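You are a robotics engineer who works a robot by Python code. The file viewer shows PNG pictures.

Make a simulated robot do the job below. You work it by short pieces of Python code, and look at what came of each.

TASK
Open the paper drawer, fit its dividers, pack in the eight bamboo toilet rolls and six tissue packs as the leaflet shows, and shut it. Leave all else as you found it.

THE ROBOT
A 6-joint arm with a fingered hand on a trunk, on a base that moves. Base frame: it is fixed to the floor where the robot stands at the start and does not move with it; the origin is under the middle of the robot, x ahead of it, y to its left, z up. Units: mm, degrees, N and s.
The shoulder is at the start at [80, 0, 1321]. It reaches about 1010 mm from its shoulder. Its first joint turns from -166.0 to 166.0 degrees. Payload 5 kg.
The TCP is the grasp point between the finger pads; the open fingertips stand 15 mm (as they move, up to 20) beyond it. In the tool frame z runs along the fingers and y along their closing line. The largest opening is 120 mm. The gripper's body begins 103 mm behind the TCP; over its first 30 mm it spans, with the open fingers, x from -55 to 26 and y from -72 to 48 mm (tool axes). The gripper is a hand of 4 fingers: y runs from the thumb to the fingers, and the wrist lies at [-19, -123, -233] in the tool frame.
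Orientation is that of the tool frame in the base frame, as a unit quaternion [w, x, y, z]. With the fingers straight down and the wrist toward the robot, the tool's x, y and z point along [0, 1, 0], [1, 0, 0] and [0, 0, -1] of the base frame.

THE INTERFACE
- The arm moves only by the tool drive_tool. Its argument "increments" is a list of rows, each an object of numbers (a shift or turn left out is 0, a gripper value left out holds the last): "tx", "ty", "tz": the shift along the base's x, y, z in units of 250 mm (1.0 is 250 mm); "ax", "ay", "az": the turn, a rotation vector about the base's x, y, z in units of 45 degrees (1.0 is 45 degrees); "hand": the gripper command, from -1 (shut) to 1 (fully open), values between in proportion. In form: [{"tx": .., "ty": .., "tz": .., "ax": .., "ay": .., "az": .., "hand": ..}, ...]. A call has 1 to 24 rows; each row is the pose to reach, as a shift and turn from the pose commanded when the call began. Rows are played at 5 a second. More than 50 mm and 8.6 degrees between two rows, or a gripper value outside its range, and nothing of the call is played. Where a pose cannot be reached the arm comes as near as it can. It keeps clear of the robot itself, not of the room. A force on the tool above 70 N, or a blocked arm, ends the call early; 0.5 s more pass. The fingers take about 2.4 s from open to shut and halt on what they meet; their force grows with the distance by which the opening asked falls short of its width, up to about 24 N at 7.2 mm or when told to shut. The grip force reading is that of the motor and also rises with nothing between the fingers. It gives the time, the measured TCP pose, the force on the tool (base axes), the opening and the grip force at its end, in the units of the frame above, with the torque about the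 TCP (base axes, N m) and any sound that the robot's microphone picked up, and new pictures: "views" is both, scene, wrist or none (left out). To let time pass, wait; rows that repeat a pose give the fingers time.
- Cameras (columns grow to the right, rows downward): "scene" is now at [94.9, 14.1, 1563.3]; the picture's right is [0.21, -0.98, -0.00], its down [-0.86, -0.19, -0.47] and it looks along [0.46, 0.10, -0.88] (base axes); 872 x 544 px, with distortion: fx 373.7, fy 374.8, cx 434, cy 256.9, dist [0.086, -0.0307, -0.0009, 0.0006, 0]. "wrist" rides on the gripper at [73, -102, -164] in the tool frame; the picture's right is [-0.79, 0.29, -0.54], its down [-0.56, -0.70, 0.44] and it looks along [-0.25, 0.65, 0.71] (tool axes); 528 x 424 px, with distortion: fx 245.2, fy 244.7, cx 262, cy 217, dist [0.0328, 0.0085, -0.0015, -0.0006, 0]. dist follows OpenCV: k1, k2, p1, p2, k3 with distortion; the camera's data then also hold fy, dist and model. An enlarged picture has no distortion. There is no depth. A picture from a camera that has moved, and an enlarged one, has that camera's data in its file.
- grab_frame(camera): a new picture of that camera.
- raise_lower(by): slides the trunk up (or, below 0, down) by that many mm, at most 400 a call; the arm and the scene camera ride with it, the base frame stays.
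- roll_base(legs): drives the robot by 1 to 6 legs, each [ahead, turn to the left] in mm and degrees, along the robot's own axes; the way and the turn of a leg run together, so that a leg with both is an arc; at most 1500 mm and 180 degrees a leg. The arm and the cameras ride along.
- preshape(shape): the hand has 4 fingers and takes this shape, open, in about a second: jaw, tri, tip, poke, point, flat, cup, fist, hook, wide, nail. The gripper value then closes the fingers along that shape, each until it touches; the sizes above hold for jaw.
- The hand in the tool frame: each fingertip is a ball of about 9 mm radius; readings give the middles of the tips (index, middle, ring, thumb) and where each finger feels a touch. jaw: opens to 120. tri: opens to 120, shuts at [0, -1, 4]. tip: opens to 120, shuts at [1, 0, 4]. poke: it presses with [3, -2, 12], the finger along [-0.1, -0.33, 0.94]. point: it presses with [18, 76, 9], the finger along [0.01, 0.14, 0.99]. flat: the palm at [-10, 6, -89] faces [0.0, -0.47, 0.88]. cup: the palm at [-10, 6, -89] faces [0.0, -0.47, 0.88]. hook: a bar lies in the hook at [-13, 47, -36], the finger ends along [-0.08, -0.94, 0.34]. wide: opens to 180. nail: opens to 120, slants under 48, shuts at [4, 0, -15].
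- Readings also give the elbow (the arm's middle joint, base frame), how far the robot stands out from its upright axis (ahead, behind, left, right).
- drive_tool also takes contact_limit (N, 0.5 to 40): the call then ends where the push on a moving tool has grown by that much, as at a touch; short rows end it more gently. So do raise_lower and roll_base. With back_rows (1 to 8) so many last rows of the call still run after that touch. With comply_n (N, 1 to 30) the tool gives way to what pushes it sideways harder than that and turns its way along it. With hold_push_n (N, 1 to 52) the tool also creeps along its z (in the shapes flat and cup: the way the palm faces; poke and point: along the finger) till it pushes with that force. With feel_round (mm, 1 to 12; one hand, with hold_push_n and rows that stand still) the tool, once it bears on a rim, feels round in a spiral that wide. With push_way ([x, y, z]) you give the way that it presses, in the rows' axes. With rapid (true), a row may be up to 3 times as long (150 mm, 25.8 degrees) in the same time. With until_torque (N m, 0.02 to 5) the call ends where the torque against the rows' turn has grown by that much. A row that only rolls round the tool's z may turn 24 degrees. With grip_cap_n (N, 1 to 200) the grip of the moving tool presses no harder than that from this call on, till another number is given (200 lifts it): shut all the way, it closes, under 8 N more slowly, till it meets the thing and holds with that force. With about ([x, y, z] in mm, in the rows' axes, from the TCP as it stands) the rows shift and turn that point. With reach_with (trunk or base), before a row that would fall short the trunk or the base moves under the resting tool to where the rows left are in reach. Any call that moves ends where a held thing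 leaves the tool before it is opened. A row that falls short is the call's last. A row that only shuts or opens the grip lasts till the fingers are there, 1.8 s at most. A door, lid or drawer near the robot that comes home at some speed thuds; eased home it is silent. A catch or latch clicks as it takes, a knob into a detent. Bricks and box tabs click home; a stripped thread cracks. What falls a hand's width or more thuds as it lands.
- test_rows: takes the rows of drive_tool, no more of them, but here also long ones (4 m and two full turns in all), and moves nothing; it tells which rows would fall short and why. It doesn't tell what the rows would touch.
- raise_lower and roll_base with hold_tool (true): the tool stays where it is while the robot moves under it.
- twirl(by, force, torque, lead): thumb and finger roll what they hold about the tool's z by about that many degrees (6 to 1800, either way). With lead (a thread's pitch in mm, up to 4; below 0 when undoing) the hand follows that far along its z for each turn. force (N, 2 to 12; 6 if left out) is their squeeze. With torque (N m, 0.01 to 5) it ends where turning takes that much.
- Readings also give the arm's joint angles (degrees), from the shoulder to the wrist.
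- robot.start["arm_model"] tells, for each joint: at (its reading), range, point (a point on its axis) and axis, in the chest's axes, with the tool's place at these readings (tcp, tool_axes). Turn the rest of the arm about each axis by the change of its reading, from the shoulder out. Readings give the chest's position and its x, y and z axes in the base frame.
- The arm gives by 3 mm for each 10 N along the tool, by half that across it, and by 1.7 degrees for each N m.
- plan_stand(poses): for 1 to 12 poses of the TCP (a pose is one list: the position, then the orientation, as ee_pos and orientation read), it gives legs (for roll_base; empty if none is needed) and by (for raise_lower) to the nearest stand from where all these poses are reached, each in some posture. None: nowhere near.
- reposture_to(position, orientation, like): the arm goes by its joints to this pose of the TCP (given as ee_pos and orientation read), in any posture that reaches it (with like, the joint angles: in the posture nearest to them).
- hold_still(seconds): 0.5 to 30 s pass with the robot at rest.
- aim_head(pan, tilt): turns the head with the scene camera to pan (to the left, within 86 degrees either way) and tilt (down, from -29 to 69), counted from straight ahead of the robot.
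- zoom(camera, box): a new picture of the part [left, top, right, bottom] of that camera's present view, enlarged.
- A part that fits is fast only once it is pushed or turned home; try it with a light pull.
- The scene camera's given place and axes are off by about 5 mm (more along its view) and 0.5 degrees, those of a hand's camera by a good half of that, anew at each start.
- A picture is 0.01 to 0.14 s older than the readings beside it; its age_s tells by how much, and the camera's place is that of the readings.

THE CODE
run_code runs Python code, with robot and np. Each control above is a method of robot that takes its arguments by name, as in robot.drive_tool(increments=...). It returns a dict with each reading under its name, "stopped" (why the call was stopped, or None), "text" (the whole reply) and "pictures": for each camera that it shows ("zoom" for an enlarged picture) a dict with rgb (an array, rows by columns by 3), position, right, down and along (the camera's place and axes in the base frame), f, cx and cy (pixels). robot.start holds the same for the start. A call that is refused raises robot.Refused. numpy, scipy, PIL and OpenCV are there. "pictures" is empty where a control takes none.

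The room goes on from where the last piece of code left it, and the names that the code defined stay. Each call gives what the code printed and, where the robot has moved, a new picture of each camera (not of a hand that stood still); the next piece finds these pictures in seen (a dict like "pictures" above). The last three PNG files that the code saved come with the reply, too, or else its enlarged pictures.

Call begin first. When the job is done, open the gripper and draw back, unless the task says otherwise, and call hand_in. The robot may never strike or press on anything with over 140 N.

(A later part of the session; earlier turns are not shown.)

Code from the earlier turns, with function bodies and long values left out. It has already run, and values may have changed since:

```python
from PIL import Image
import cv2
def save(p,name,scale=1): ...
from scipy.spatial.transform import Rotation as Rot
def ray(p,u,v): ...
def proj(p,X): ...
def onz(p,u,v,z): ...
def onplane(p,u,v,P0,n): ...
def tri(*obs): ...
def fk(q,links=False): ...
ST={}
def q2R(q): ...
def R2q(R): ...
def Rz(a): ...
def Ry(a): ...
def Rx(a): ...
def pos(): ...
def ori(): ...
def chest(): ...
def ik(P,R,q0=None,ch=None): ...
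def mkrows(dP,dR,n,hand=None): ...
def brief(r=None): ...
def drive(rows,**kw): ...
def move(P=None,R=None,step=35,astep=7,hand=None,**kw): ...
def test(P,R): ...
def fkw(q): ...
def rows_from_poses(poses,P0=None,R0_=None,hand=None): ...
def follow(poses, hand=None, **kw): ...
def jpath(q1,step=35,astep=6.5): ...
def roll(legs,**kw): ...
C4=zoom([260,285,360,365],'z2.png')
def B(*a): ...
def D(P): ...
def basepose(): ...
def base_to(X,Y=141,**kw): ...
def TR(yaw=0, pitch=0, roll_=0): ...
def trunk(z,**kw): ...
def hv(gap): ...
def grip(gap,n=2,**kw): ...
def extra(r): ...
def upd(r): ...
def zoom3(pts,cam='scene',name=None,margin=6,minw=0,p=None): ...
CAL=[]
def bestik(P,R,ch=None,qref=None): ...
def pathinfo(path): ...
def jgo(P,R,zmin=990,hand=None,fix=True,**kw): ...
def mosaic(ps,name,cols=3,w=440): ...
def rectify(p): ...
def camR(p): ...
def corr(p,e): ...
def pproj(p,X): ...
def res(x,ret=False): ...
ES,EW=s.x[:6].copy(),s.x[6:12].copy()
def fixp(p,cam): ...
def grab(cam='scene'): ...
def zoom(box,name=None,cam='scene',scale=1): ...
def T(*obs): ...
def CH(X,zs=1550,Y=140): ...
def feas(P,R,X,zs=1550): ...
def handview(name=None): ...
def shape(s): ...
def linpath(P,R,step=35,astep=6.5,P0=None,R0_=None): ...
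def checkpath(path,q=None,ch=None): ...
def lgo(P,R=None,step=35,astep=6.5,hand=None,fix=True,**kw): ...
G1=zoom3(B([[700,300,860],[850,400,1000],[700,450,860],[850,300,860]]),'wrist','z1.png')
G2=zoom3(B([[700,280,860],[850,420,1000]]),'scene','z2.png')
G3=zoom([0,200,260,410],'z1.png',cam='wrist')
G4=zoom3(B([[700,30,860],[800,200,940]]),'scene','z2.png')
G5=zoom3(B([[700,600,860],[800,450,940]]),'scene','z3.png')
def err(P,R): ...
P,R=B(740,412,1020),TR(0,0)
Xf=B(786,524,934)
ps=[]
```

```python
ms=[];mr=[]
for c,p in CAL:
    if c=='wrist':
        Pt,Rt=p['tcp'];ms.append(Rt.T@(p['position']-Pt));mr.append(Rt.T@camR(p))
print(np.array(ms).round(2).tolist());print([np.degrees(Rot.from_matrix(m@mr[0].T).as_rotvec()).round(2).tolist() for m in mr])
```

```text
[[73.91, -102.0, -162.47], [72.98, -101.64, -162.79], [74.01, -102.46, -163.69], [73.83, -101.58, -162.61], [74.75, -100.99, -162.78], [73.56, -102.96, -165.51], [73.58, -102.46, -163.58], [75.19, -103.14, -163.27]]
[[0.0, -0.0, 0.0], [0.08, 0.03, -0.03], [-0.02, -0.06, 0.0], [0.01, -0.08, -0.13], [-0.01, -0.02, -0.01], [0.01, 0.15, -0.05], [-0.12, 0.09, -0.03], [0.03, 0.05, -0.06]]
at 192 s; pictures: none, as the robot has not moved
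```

```python
MP=np.mean(ms,0);MR=Rot.from_matrix(np.array([np.linalg.svd(m)[0]@np.linalg.svd(m)[2] for m in mr])).mean().as_matrix()
def mpos(): return np.array(ST['ee_pos'],float)
def mori(): return q2R(ST['orientation'])
KF={}
def kreset(v=1.0):
    KF.update(P=mpos(),R=mori(),v=v,vr=v,ok=True)
def kupdate():
    if np.linalg.norm(ST['wrist_force'][:2])>2.5 or abs(ST['wrist_force'][2])>3.5: return
    d=mpos()-KF['P'];a=Rot.from_matrix(mori()@KF['R'].T).as_rotvec()
    if np.linalg.norm(d)>4.5 or np.degrees(np.linalg.norm(a))>1.2:
        print('  [kf jump]',D(d),np.degrees(a).round(1));kreset();return
    k=KF['v']/(KF['v']+1);KF['P']=KF['P']+k*d;KF['v']*=1-k
    k=KF['vr']/(KF['vr']+1);KF['R']=Rot.from_rotvec(k*a).as_matrix()@KF['R'];KF['vr']*=1-k
def pos(): return KF['P'].copy()
def ori(): return KF['R'].copy()
def drive(rows,quiet=False,**kw):
    r=upd(robot.drive_tool(increments=rows,**kw))
    e=[l for l in extra(r) if not (r['stopped'] and l.startswith(r['stopped'][:20]))]
    if (r['stopped'] and not quiet) or e: print('  >>',(r['stopped'] or '')[:70],e)
    l=rows[-1];d=np.array([l.get(k,0) for k in('tx','ty','tz')])*250;a=np.array([l.get(k,0) for k in('ax','ay','az')])*45
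    if r['stopped'] or any('out of reach' in x for x in e) or 'comply_n' in kw or 'hold_push_n' in kw:
        kreset()
    else:
        KF['P']=KF['P']+d;KF['R']=Rot.from_rotvec(np.radians(a)).as_matrix()@KF['R']
        big=any(abs(x.get(k,0))>1e-3 for x in rows for k in('tx','ty','tz','ax','ay','az'))
        if big:
            KF['v']+=0.02+(np.linalg.norm(d)/400)**2;KF['vr']+=0.02+(np.linalg.norm(a)/100)**2+(np.linalg.norm(d)/600)**2
            kupdate()
    return r
def roll(legs,**kw):
    r=upd(robot.roll_base(legs=legs,**kw));kreset()
    if r['stopped'] or extra(r): print('base',r['robot x, y, heading'],r['stopped'],extra(r))
    return r
def trunk(z,**kw):
    while abs(z-ST['chest position'][2])>5:
        r=upd(robot.raise_lower(by=float(np.clip(z-ST['chest position'][2],-400,400)),**kw));kreset()
        if r['stopped']: print(r['stopped']);break
def wristcam(p):
    q=dict(p);R=ori()@MR;q['position']=pos()+ori()@MP;q['right'],q['down'],q['along']=R[:,0],R[:,1],R[:,2]
    if np.linalg.norm(q['position']-p['position'])>4.5: return p
    return q
def fixp(p,cam):
    if p.get('fixed'): return p
    if cam=='wrist': p=wristcam(p)
    q=corr(p,ES if cam=='scene' else EW);q['fixed']=True;q['tcp']=(pos(),ori());return q
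def settle(P,R,n=3,**kw):
    for i in range(n):
        d=np.random.randn(3);d[2]=abs(d[2]);d=d/np.linalg.norm(d)*3
        a=np.random.randn(3);a=a/np.linalg.norm(a)*0.8
        follow([(P+d,Rot.from_rotvec(np.radians(a)).as_matrix()@R),(P,R),(P,R)],**kw)
    move(P,R)
def brief(r=None):
    r=ST
    print('t',r['clock'],'cmd',D(pos()),'meas',D(mpos()),'F',D(r['wrist_force']),'T',D(r['ft_torque']).round(2).tolist(),'gap',r['finger_gap'],'gf',r['grip_force'],'q',np.round(r['joint angles']).astype(int).tolist())
kreset()
RL=TR(-0.3,0)
P=B(785.8,414,985)
lgo(P,RL);settle(P,RL);brief();print(ST['fingertips'])
H0=zoom([150,180,350,340],'z1.png',cam='wrist')
def overlay(p,segs,name,scale=1.5):
    im=np.ascontiguousarray(np.asarray(p['rgb']).astype(np.uint8));im=cv2.resize(im,None,fx=scale,fy=scale,interpolation=cv2.INTER_CUBIC)
    for sgm in segs:
        uv=(np.atleast_2d(proj(p,np.array(sgm)))+0.5)*scale-0.5
        if len(uv)==1: cv2.circle(im,tuple(np.round(uv[0]*16).astype(int).tolist()),48,(255,0,0),1,cv2.LINE_AA,4)
        else: cv2.polylines(im,[np.round(uv*16).astype(np.int32)],False,(0,255,0),1,cv2.LINE_AA,4)
    Image.fromarray(im).save(name)
def tipsw(): return pos()+np.array(ST['fingertips'])@ori().T
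overlay(H0,[B([[788.2,524,936.3],[785.4,108,936.3]]),B([[784.6,524,936.3],[782,108,936.3]])]+[[t] for t in tipsw()],'z1.png',2)
```

```text
t 196.6 cmd [785.9 413.7 985. ] meas [786.3 412.6 984.9] F [0.4 0.3 0.1] T [0.01, 0.01, -0.01] gap 14.7 gf 0.0 q [-24, 35, 0, 58, -17, -60, 29]
[[6.8, 15.6, 4.1], [-13.5, 16.4, 4.2], [-35.1, 16.5, -0.6], [-0.4, -18.4, 3.5]]
at 197 s; pictures: scene, wrist, z1.png
```

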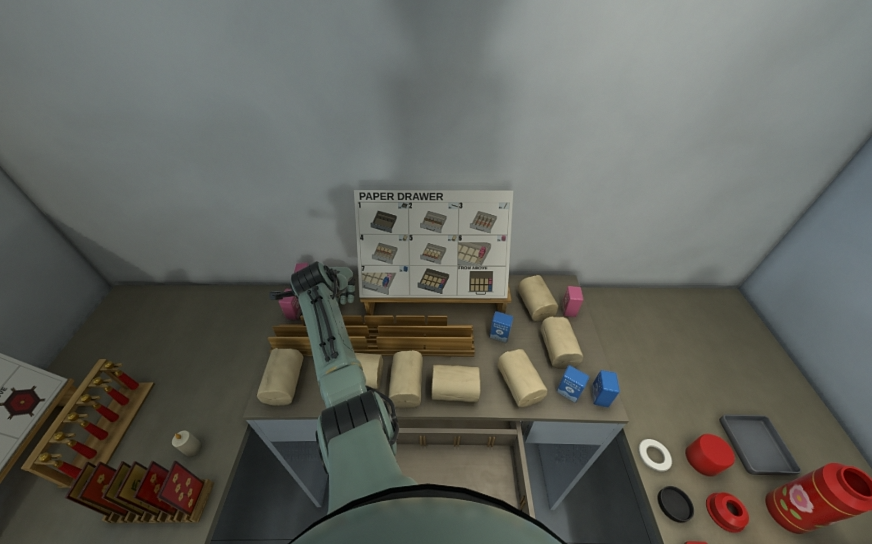

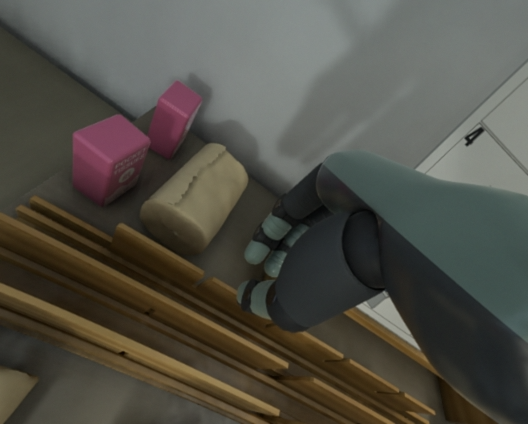

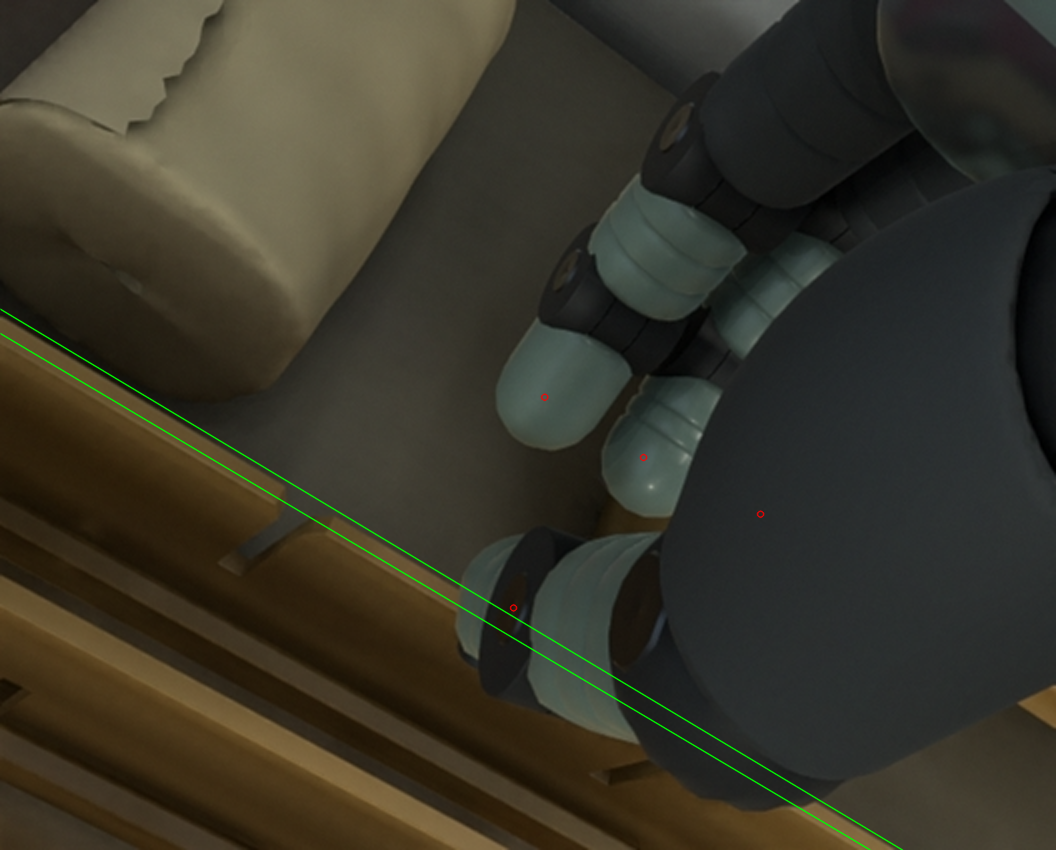

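```python
P=B(785.5,414,931)
r=move(P,RL,step=4,contact_limit=3);brief()
H0=zoom([150,180,350,340],'z1.png',cam='wrist',scale=1.5)
H1=zoom3(B([[740,330,900],[840,480,1000]]),'scene','z2.png')
```

```text
t 199.7 cmd [785.6 413.7 930.9] meas [786.2 412.5 930.6] F [0.8 0.2 0. ] T [-0.01, 0.02, 0.0] gap 14.7 gf 0.2 q [-24, 37, 0, 46, -20, -50, 33]
at 200 s; pictures: scene, wrist, z1.png, z2.png
```

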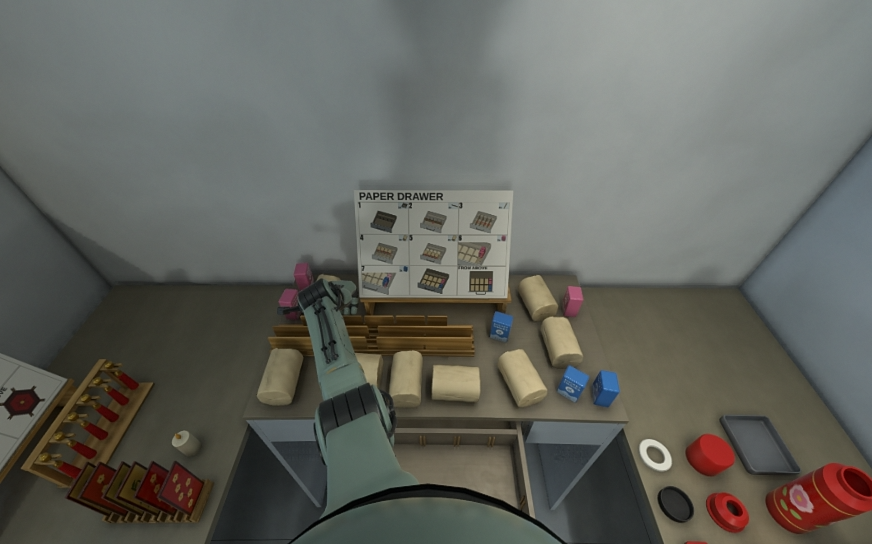

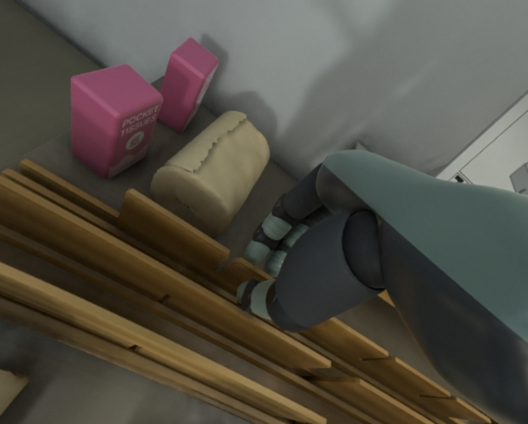

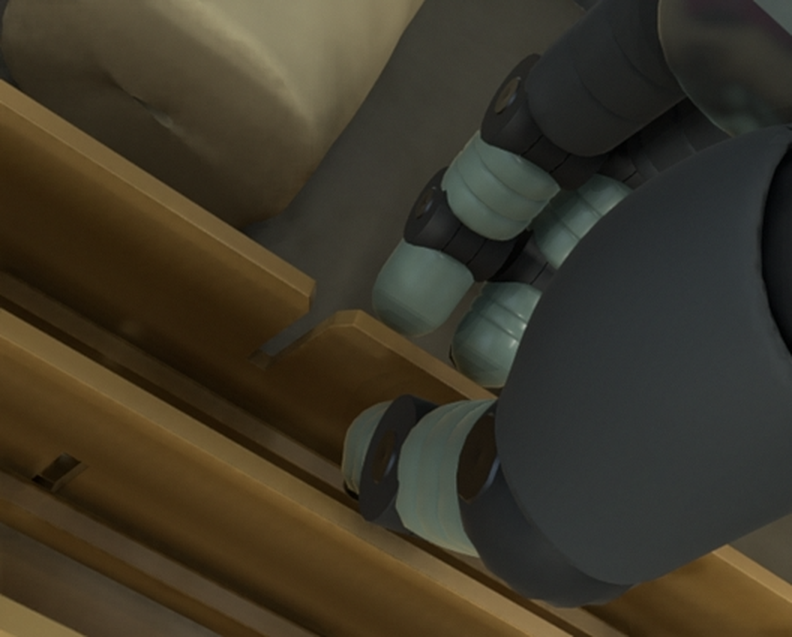

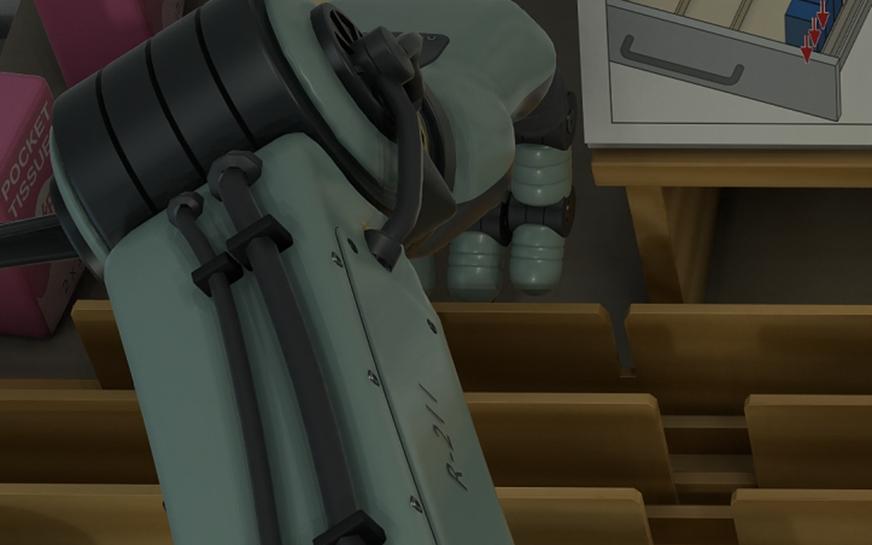

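```python
r=grip(0,2);brief();print(ST['fingertips'],ST.get('touch'))
r=move(pos()+B(0.2,40,1),RL,step=4,contact_limit=4);brief()
r=grip(14,2);brief()
```

```text
t 201.0 cmd [785.6 413.7 930.9] meas [786.  412.4 930.6] F [-0.5 -0.3  0.1] T [-0.04, 0.02, 0.19] gap 0.0 gf 24.0 q [-24, 37, 0, 46, -20, -50, 33]
[[8.0, 8.3, 3.3], [-14.3, 7.2, 4.9], [-36.0, 8.9, 0.7], [-0.2, -8.6, 2.7]] [[7.6, 1.4, 3.6], [-13.9, 1.9, 5.5], [-35.5, 2.9, 1.1], [-0.1, -2.0, 3.8]]
t 203.6 cmd [785.9 453.7 931.8] meas [786.5 453.6 930.9] F [-0.4  0.5  0.6] T [0.06, 0.03, 0.19] gap 0.0 gf 24.4 q [-28, 42, 0, 37, -23, -47, 39]
t 205.1 cmd [785.9 453.7 931.8] meas [786.5 453.2 931.1] F [-1.   0.5 -0.4] T [-0.03, 0.02, 0.02] gap 16.1 gf 0.0 q [-28, 42, 0, 37, -23, -48, 39]
at 205 s; pictures: scene, wrist
```

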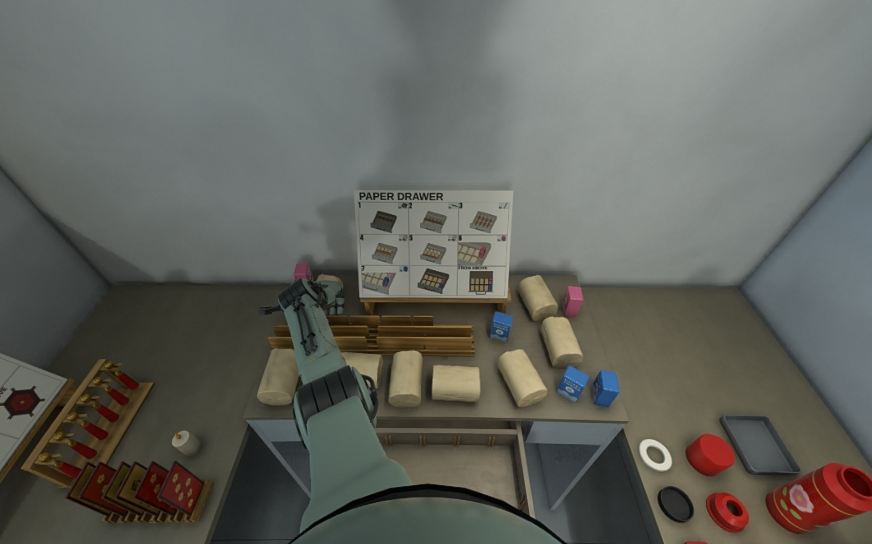

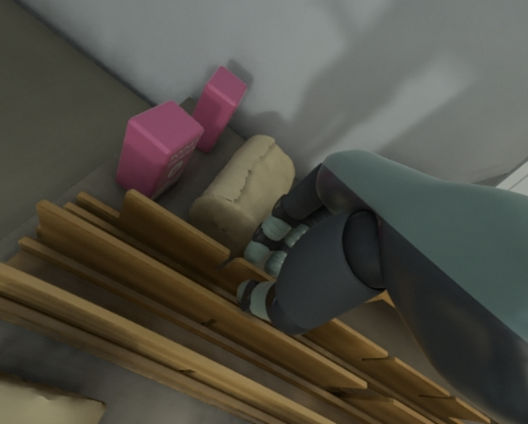

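```python
r=move(B(785.5,414,931),RL,step=5,contact_limit=3);brief()
r=grip(0,2);brief()
r=move(pos()+B(0.3,58,1),RL,step=4,contact_limit=4);brief()
r=grip(14,2);brief()
move(pos()+[0,0,60],RL,step=10,contact_limit=4)
shape('tri');grip(15,2)
lgo(B(785.5,416,985),RL);brief();print(ST['fingertips'])
H0=grab('wrist');save(H0,'z1.png',2)
H1=zoom3(B([[740,180,900],[840,640,1000]]),'scene','z2.png')
```

```text
t 207.1 cmd [785.7 414.  930.9] meas [786.5 413.9 930.5] F [-0.6 -0.5  0. ] T [-0.01, -0.01, 0.01] gap 16.1 gf 0.1 q [-24, 37, 0, 46, -20, -50, 34]
t 208.4 cmd [785.7 414.  930.9] meas [786.8 414.1 930.2] F [-0.5  0.3 -0.2] T [-0.02, -0.0, 0.17] gap 0.0 gf 23.7 q [-24, 37, 0, 46, -20, -50, 33]
t 211.8 cmd [786.1 472.  931.9] meas [786.4 472.  931.6] F [ 1.1 -0.9  0.5] T [0.04, -0.0, 0.2] gap 0.0 gf 24.2 q [-29, 45, 0, 31, -25, -45, 42]
t 213.2 cmd [786.1 472.  931.9] meas [785.4 472.6 931.5] F [ 0.2 -0.6 -0.3] T [-0.01, 0.02, 0.0] gap 13.7 gf 0.1 q [-29, 45, 0, 31, -25, -46, 43]
t 221.1 cmd [785.5 416.  985. ] meas [785.5 416.  985. ] F [-0.1  0.1 -0.1] T [0.04, 0.01, -0.02] gap 15.6 gf 0.1 q [-25, 35, 0, 58, -17, -60, 30]
[[11.4, 17.9, 4.6], [-10.6, 17.4, 3.8], [-32.8, -7.8, -66.4], [0.7, -17.8, 4.3]]
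at 221 s; pictures: scene, wrist, z1.png, z2.png
```

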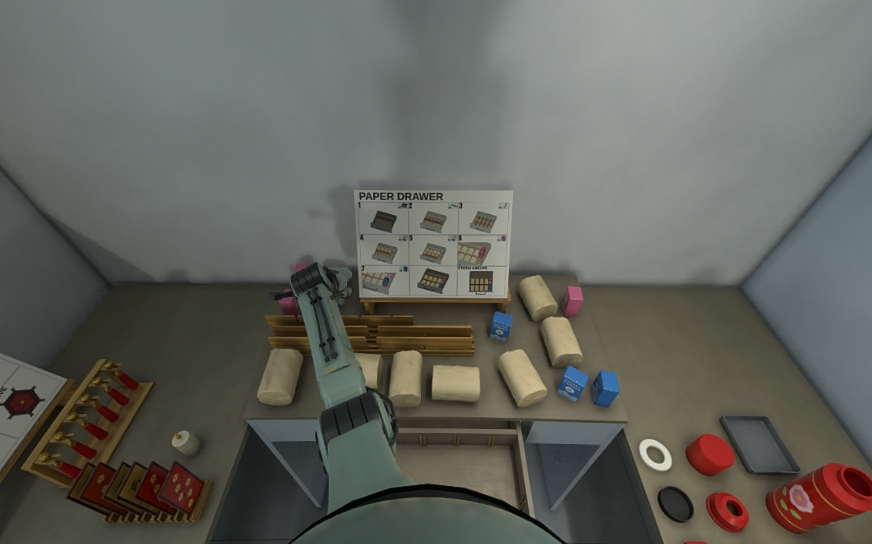

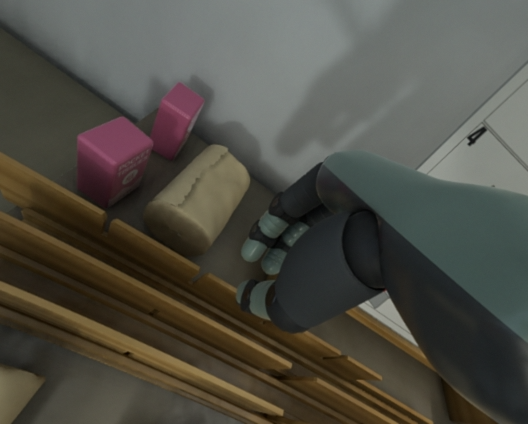

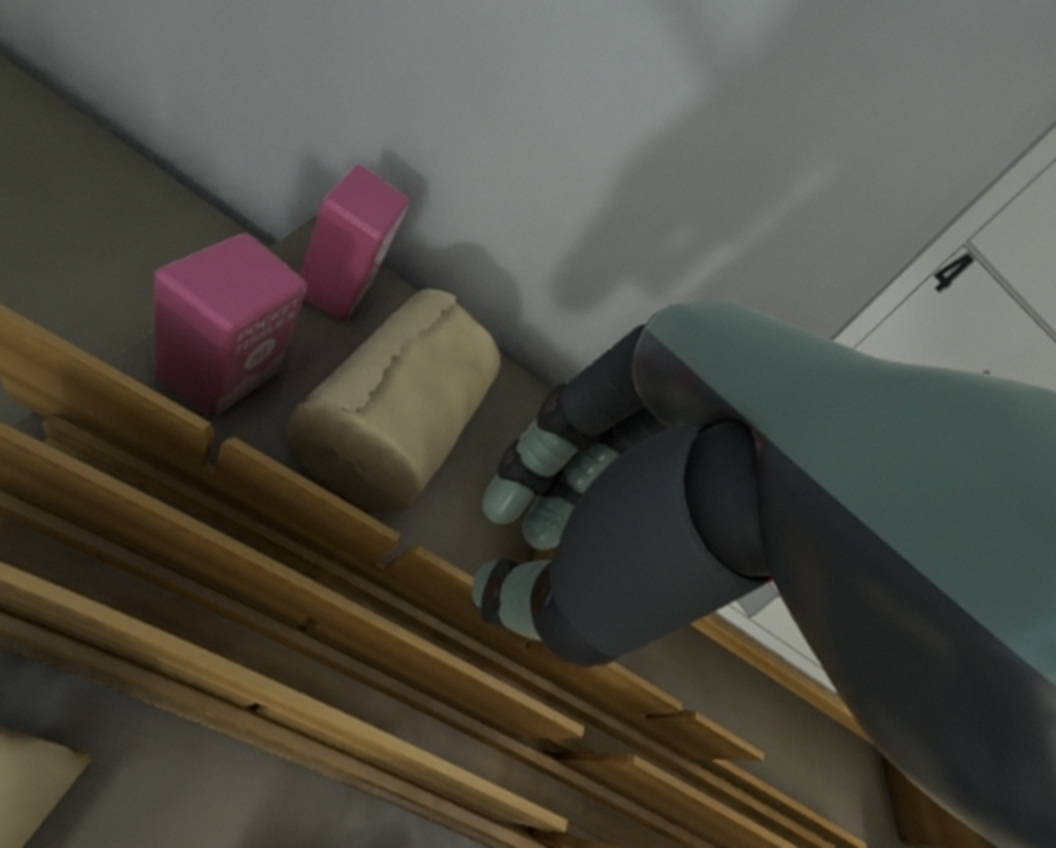

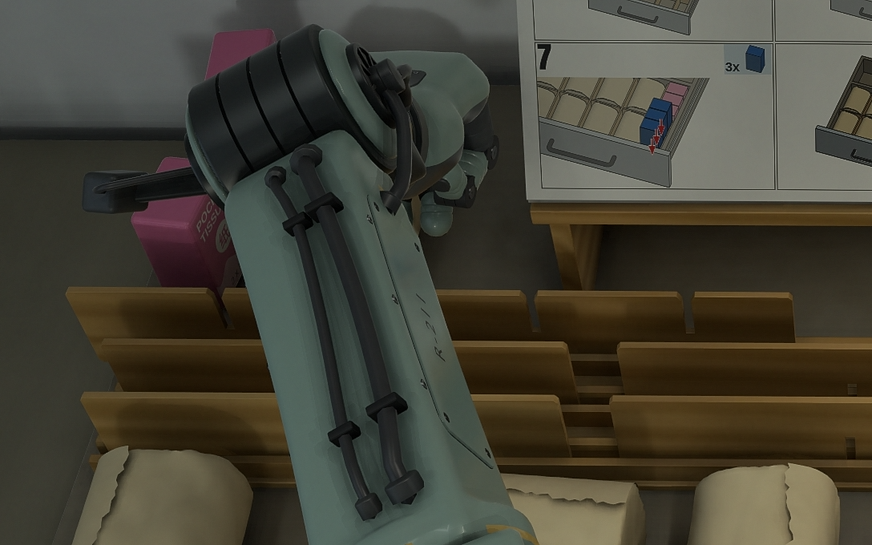

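```python
a=D(onz(H1,66,293,934.5));b=D(onz(H1,793,298,934.5));print(a,b,(a+b)/2, 'bottom L',D(onplane(H1,98,359,B(784,0,0),B(1,0,0))))
Yc=(a[1]+b[1])/2
r=move(B(785.5,Yc,930.5),RL,step=4,contact_limit=3);brief()
r=grip(0,2);brief();print(ST['fingertips'],ST.get('touch'))
r=move(pos()+[0,0,30],RL,step=3,contact_limit=4);brief()
```

```text
[785.8 623.2 934.5] [783.4 205.4 934.5] [784.6 414.3 934.5] bottom L [784.  623.5 871.3]
t 224.4 cmd [785.6 414.4 930.6] meas [785.8 415.1 931.2] F [-0.4  0.  -0.6] T [0.01, 0.02, -0.03] gap 15.6 gf 0.0 q [-24, 37, 0, 46, -19, -50, 33]
t 225.7 cmd [785.6 414.4 930.6] meas [785.9 415.2 930.9] F [0.8 0.5 0.3] T [0.03, -0.02, -0.03] gap 0.0 gf 23.6 q [-24, 37, 0, 46, -20, -50, 34]
[[10.2, 8.7, 5.1], [-10.3, 7.7, 3.5], [-33.0, -8.3, -70.4], [-0.3, -9.0, 2.4]] [[11.4, 1.7, 4.4], [-10.1, 1.4, 3.9], None, [0.1, -2.0, 2.9]]
t 228.0 cmd [785.7 414.4 960.6] meas [786.5 413.9 960.4] F [ 0.7 -0.2 -0.6] T [0.01, 0.03, 0.0] gap 0.0 gf 23.5 q [-24, 35, 0, 54, -18, -56, 31]
at 228 s; pictures: scene, wrist
```

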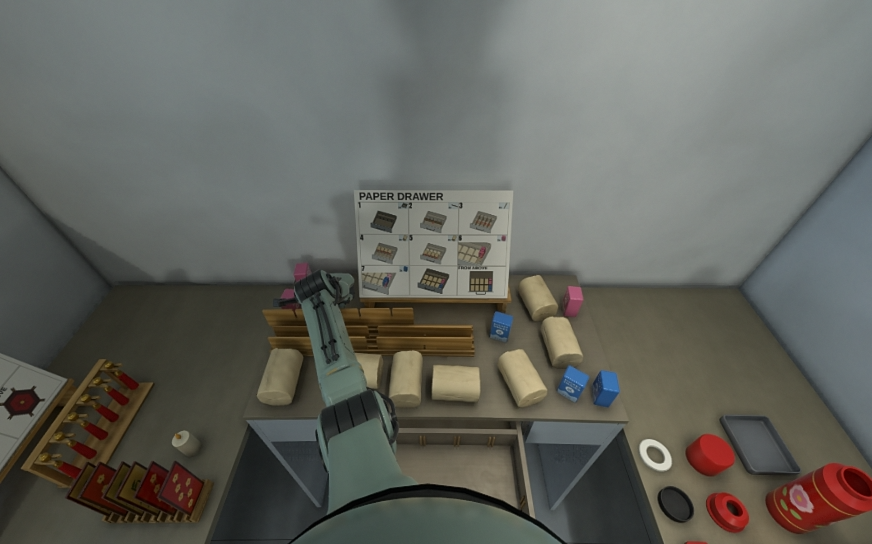

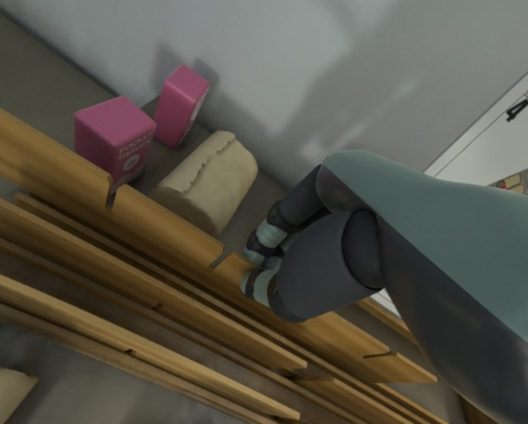

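```python
move(pos()+[0,0,75],RL,step=10);
lgo(B(600,300,1035),RL,step=20,fix=False)
lgo(B(550,142,1035),RL,step=20,fix=False);brief()
base_to(-130);brief()
settle(pos(),ori(),3)
lgo(B(386,142,930),RL,step=20);brief()
I0=grab();I1=zoom([315,350,555,500],'z1.png')
```

```text
t 235.4 cmd [ 549.9  141.8 1034.8] meas [ 549.7  141.3 1034.3] F [-0.2 -0.  -0.5] T [-0.0, 0.01, 0.02] gap 0.0 gf 24.1 q [4, -5, 0, 124, 2, -82, -3]
desk frame (array([-129. ,  136.3]), 0.09999999999999964)
t 237.5 cmd [ 390.4  141.1 1034.7] meas [ 390.4  141.1 1034.7] F [ 0.1  0.1 -1. ] T [-0.02, 0.01, 0.02] gap 0.0 gf 23.9 q [4, -5, 0, 124, 2, -82, -3]
t 242.4 cmd [385.8 142.  929.8] meas [385.1 142.2 929.2] F [-0.4  0.4 -0.8] T [0.01, -0.03, 0.03] gap 0.0 gf 23.5 q [3, -10, 0, 110, 2, -64, -3]
at 242 s; pictures: scene, wrist, z1.png
```

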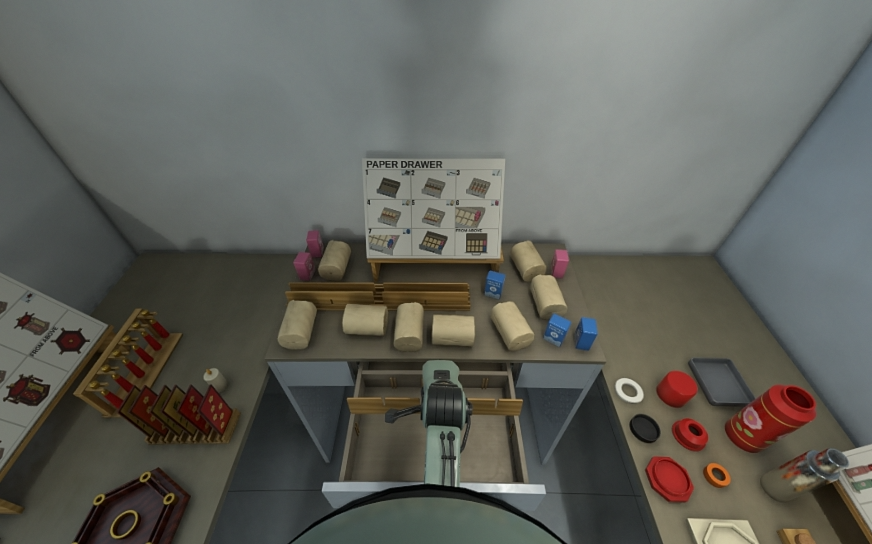

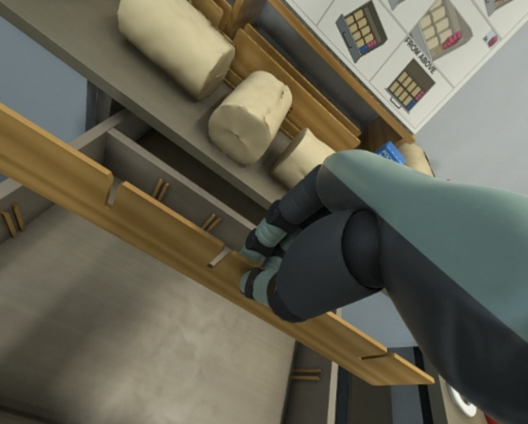

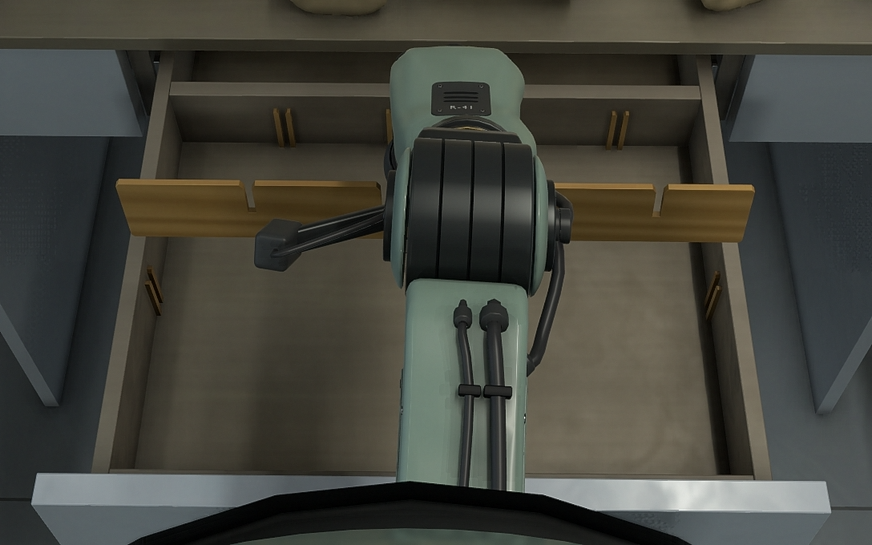

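```python
lgo(B(386,142,877),RL,step=10,contact_limit=3);brief()
p=grab()
JL=zoom3(B([[360,370,720],[410,320,890]]),'scene','z1.png',p=p,minw=75)
JR=zoom3(B([[360,-85,720],[410,-40,890]]),'scene','z2.png',p=p,minw=75)
KL=zoom([0,90,150,260],cam='wrist');KR=zoom([300,310,450,424],cam='wrist')
mosaic([KL,KR],'z3.png',2,792)
```

```text
t 245.6 cmd [386.1 141.9 876.8] meas [386.4 141.7 876.1] F [-0.4  0.  -1. ] T [-0.0, 0.03, -0.04] gap 0.0 gf 24.0 q [3, -10, 0, 101, 2, -54, -3]
at 246 s; pictures: scene, wrist, z1.png, z2.png, z3.png
```

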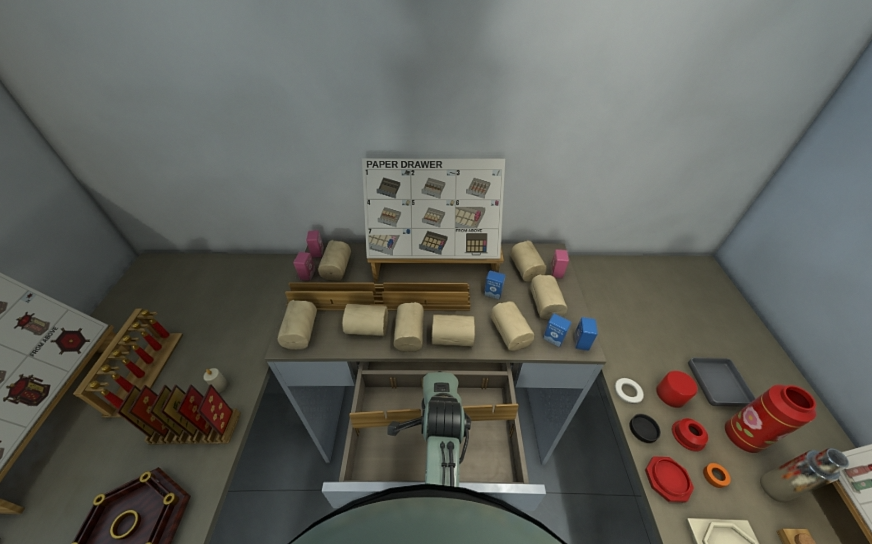

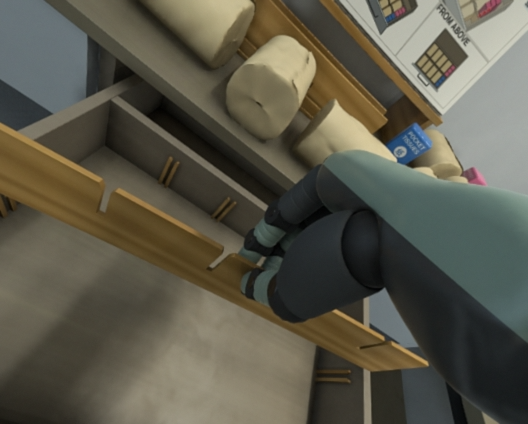

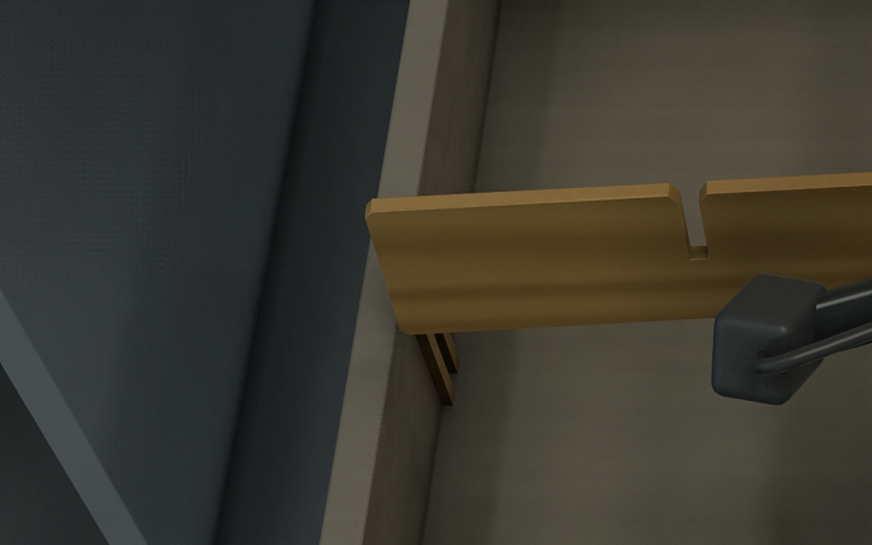

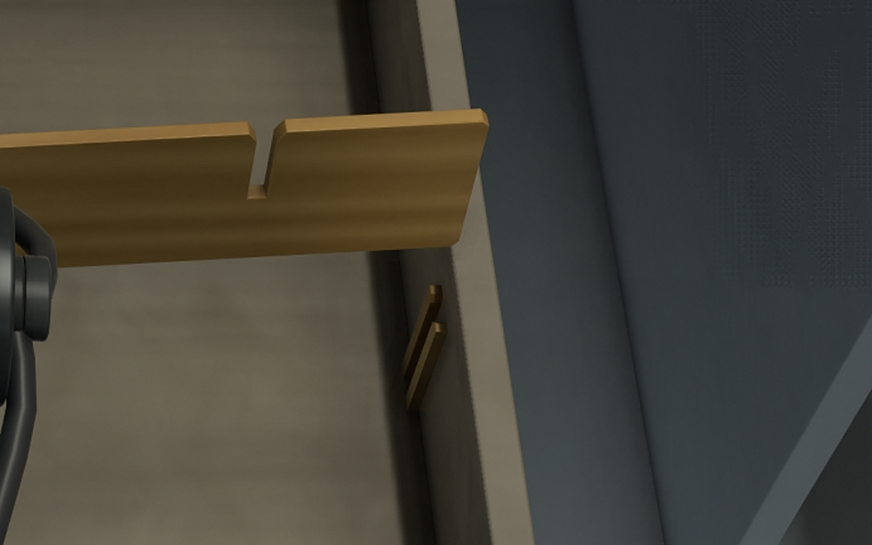

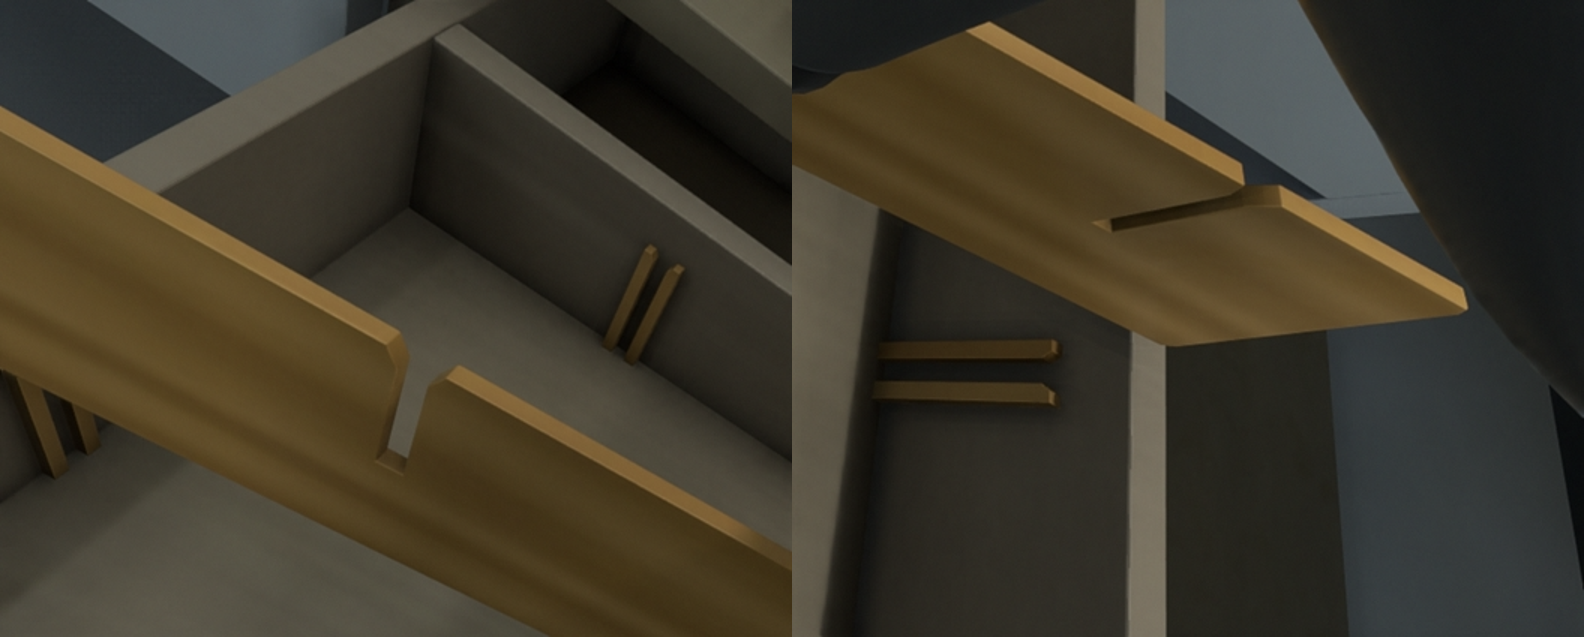

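```python
print(ST['fingertips'],ST.get('touch'))
ims=[]
for i in range(3):
    upd(robot.hold_still(seconds=2));print(ST['fingertips'],ST['grip_force'],ST['ft_torque'])
    ims.append(zoom([335,385,535,445]))
mosaic(ims,'z1.png',2,800)
```

```text
[[11.8, 6.3, 5.0], [-10.9, 8.3, 4.7], [-33.1, -5.4, -78.5], [-0.3, -9.6, 3.2]] [[12.3, 0.9, 3.7], [-12.5, 2.6, 4.4], None, [-0.6, -2.7, 2.8]]
[[11.8, 6.3, 5.0], [-11.2, 7.9, 4.5], [-33.1, -5.4, -78.5], [-0.6, -9.6, 2.9]] 23.9 [0.0, -0.01, -0.01]
[[13.3, 5.7, 4.5], [-12.8, 7.6, 3.4], [-33.1, -5.4, -78.5], [0.8, -9.6, 2.0]] 23.9 [0.02, 0.02, -0.04]
[[9.3, 7.3, 4.4], [-12.8, 7.6, 3.4], [-33.1, -5.4, -78.5], [0.2, -8.6, 2.6]] 24.0 [-0.06, -0.02, -0.02]
at 252 s; pictures: scene, wrist, z1.png
```

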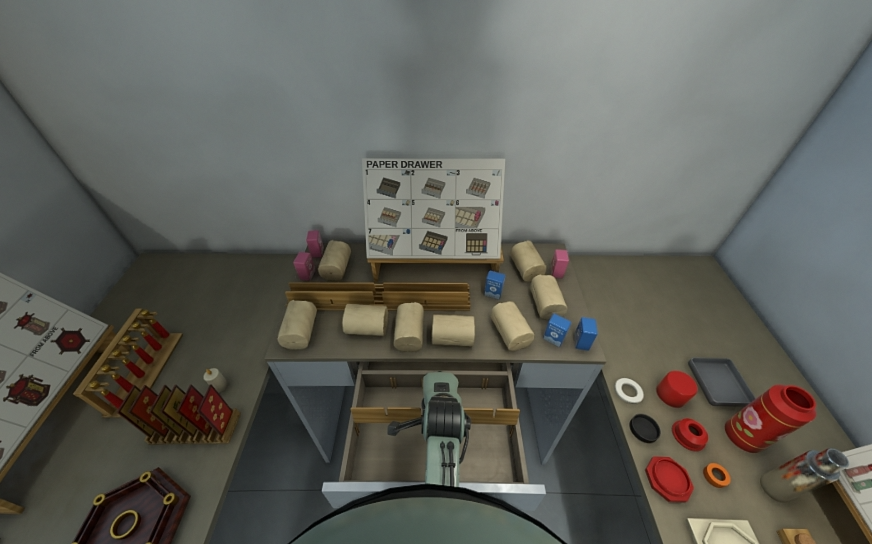

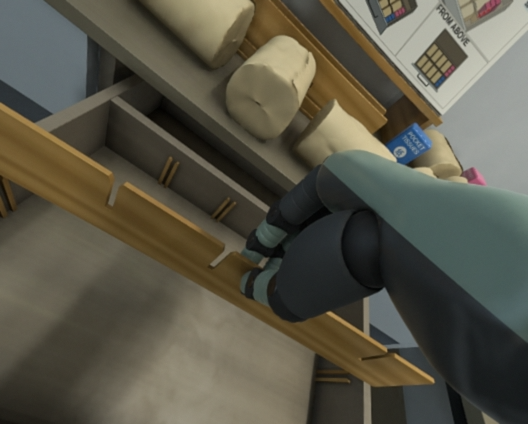

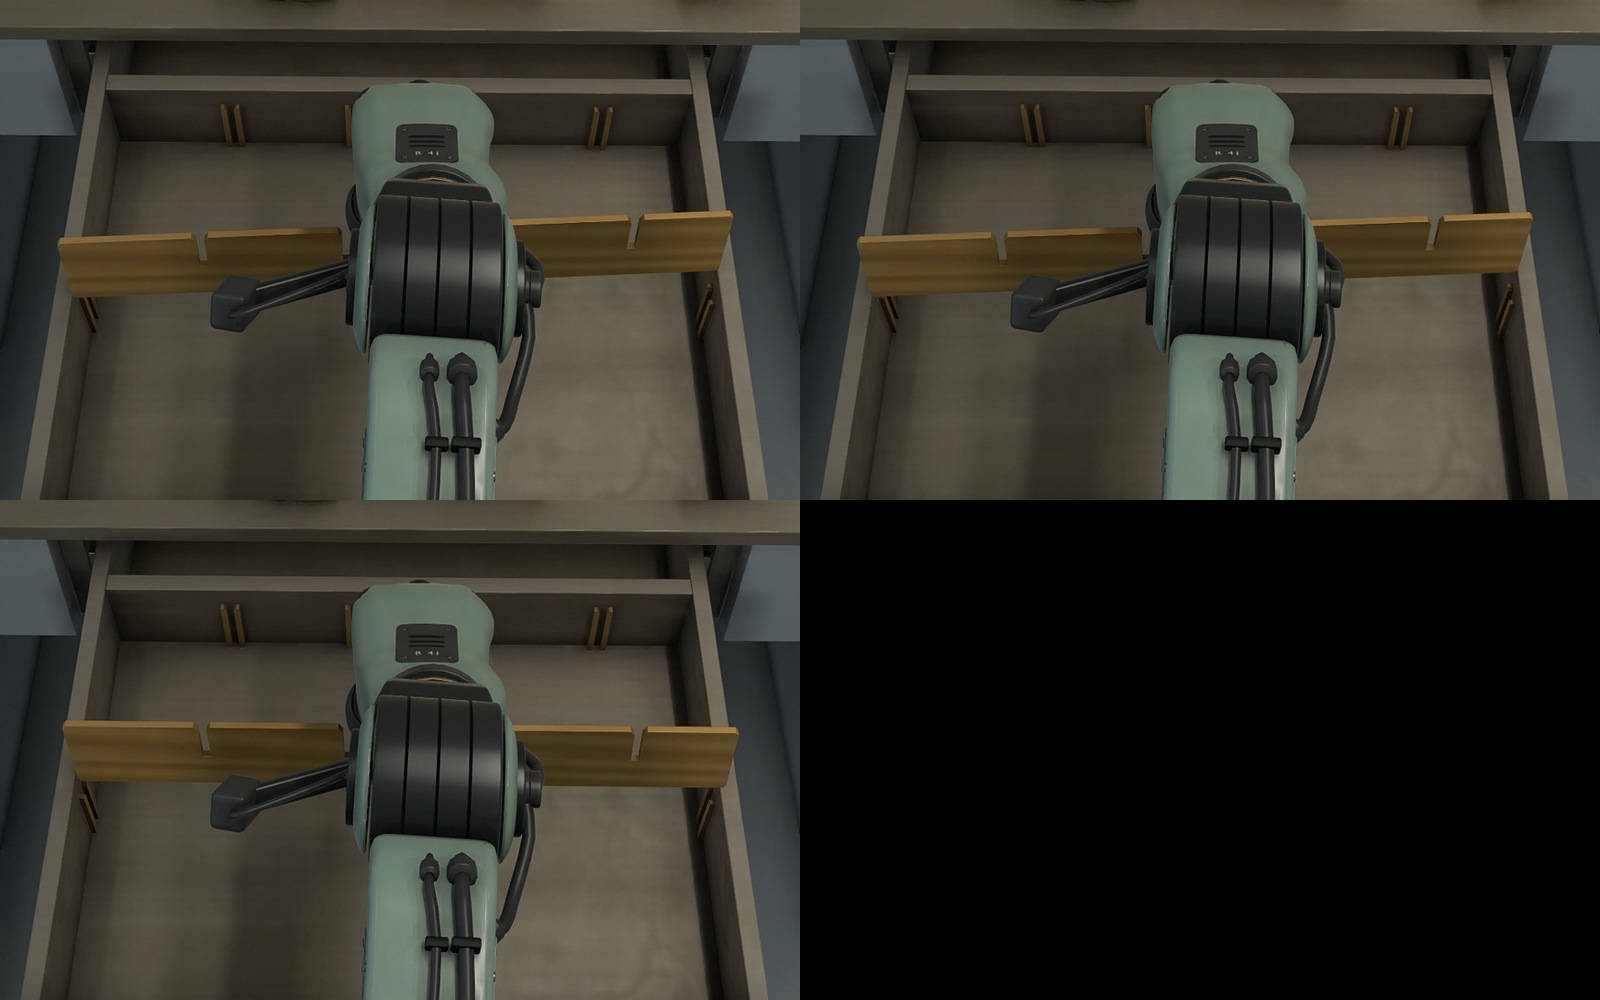

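```python
def boardmask(p):
    a=np.asarray(p['rgb']).astype(int);return ((a[...,0]-a[...,2])>0.52*a[...,0])&(a[...,0]>45)
def yawmeas():
    p=zoom([335,385,535,445]);m=boardmask(p);out=[]
    for u in (120,760):
        vs=[np.nonzero(m[200:340,uu])[0] for uu in range(u-3,u+4)]
        v=np.mean([x.min() for x in vs])+200
        out.append(D(onz(p,u,v,pos()[2]+6)))
    return out
for i in range(16):
    upd(robot.hold_still(seconds=0.5));a,b=yawmeas();print(ST['clock'],a[0].round(1),b[0].round(1),ST['fingertips'][2],ST['grip_force'])
```

```text
252.1 389.3 388.1 [-33.1, -5.4, -78.5] 23.5
252.6 375.0 401.5 [-33.1, -5.4, -78.5] 23.9
253.1 374.9 401.5 [-33.1, -5.4, -78.5] 24.5
253.7 374.8 401.5 [-33.1, -5.4, -78.5] 24.3
254.2 374.9 401.5 [-33.1, -5.4, -78.5] 24.0
254.7 375.0 401.5 [-33.1, -5.4, -78.5] 23.9
255.2 375.9 400.3 [-33.1, -5.4, -78.5] 24.3
255.7 375.6 399.9 [-33.1, -5.4, -78.5] 24.2
256.2 375.9 400.0 [-33.1, -5.4, -78.5] 23.6
256.7 376.1 400.1 [-33.1, -5.4, -78.5] 24.0
257.2 377.7 399.7 [-33.1, -5.4, -78.5] 24.1
257.7 377.3 399.7 [-33.1, -5.4, -78.5] 24.0
258.2 377.7 399.7 [-33.1, -5.4, -78.5] 24.0
258.8 378.6 399.1 [-33.1, -5.4, -78.5] 24.2
259.3 378.4 399.1 [-33.1, -5.4, -78.5] 24.3
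259.8 378.1 399.1 [-33.1, -5.4, -78.5] 23.7
at 260 s; pictures: scene, wrist, 333_zoom.png, 335_zoom.png, 337_zoom.png
```

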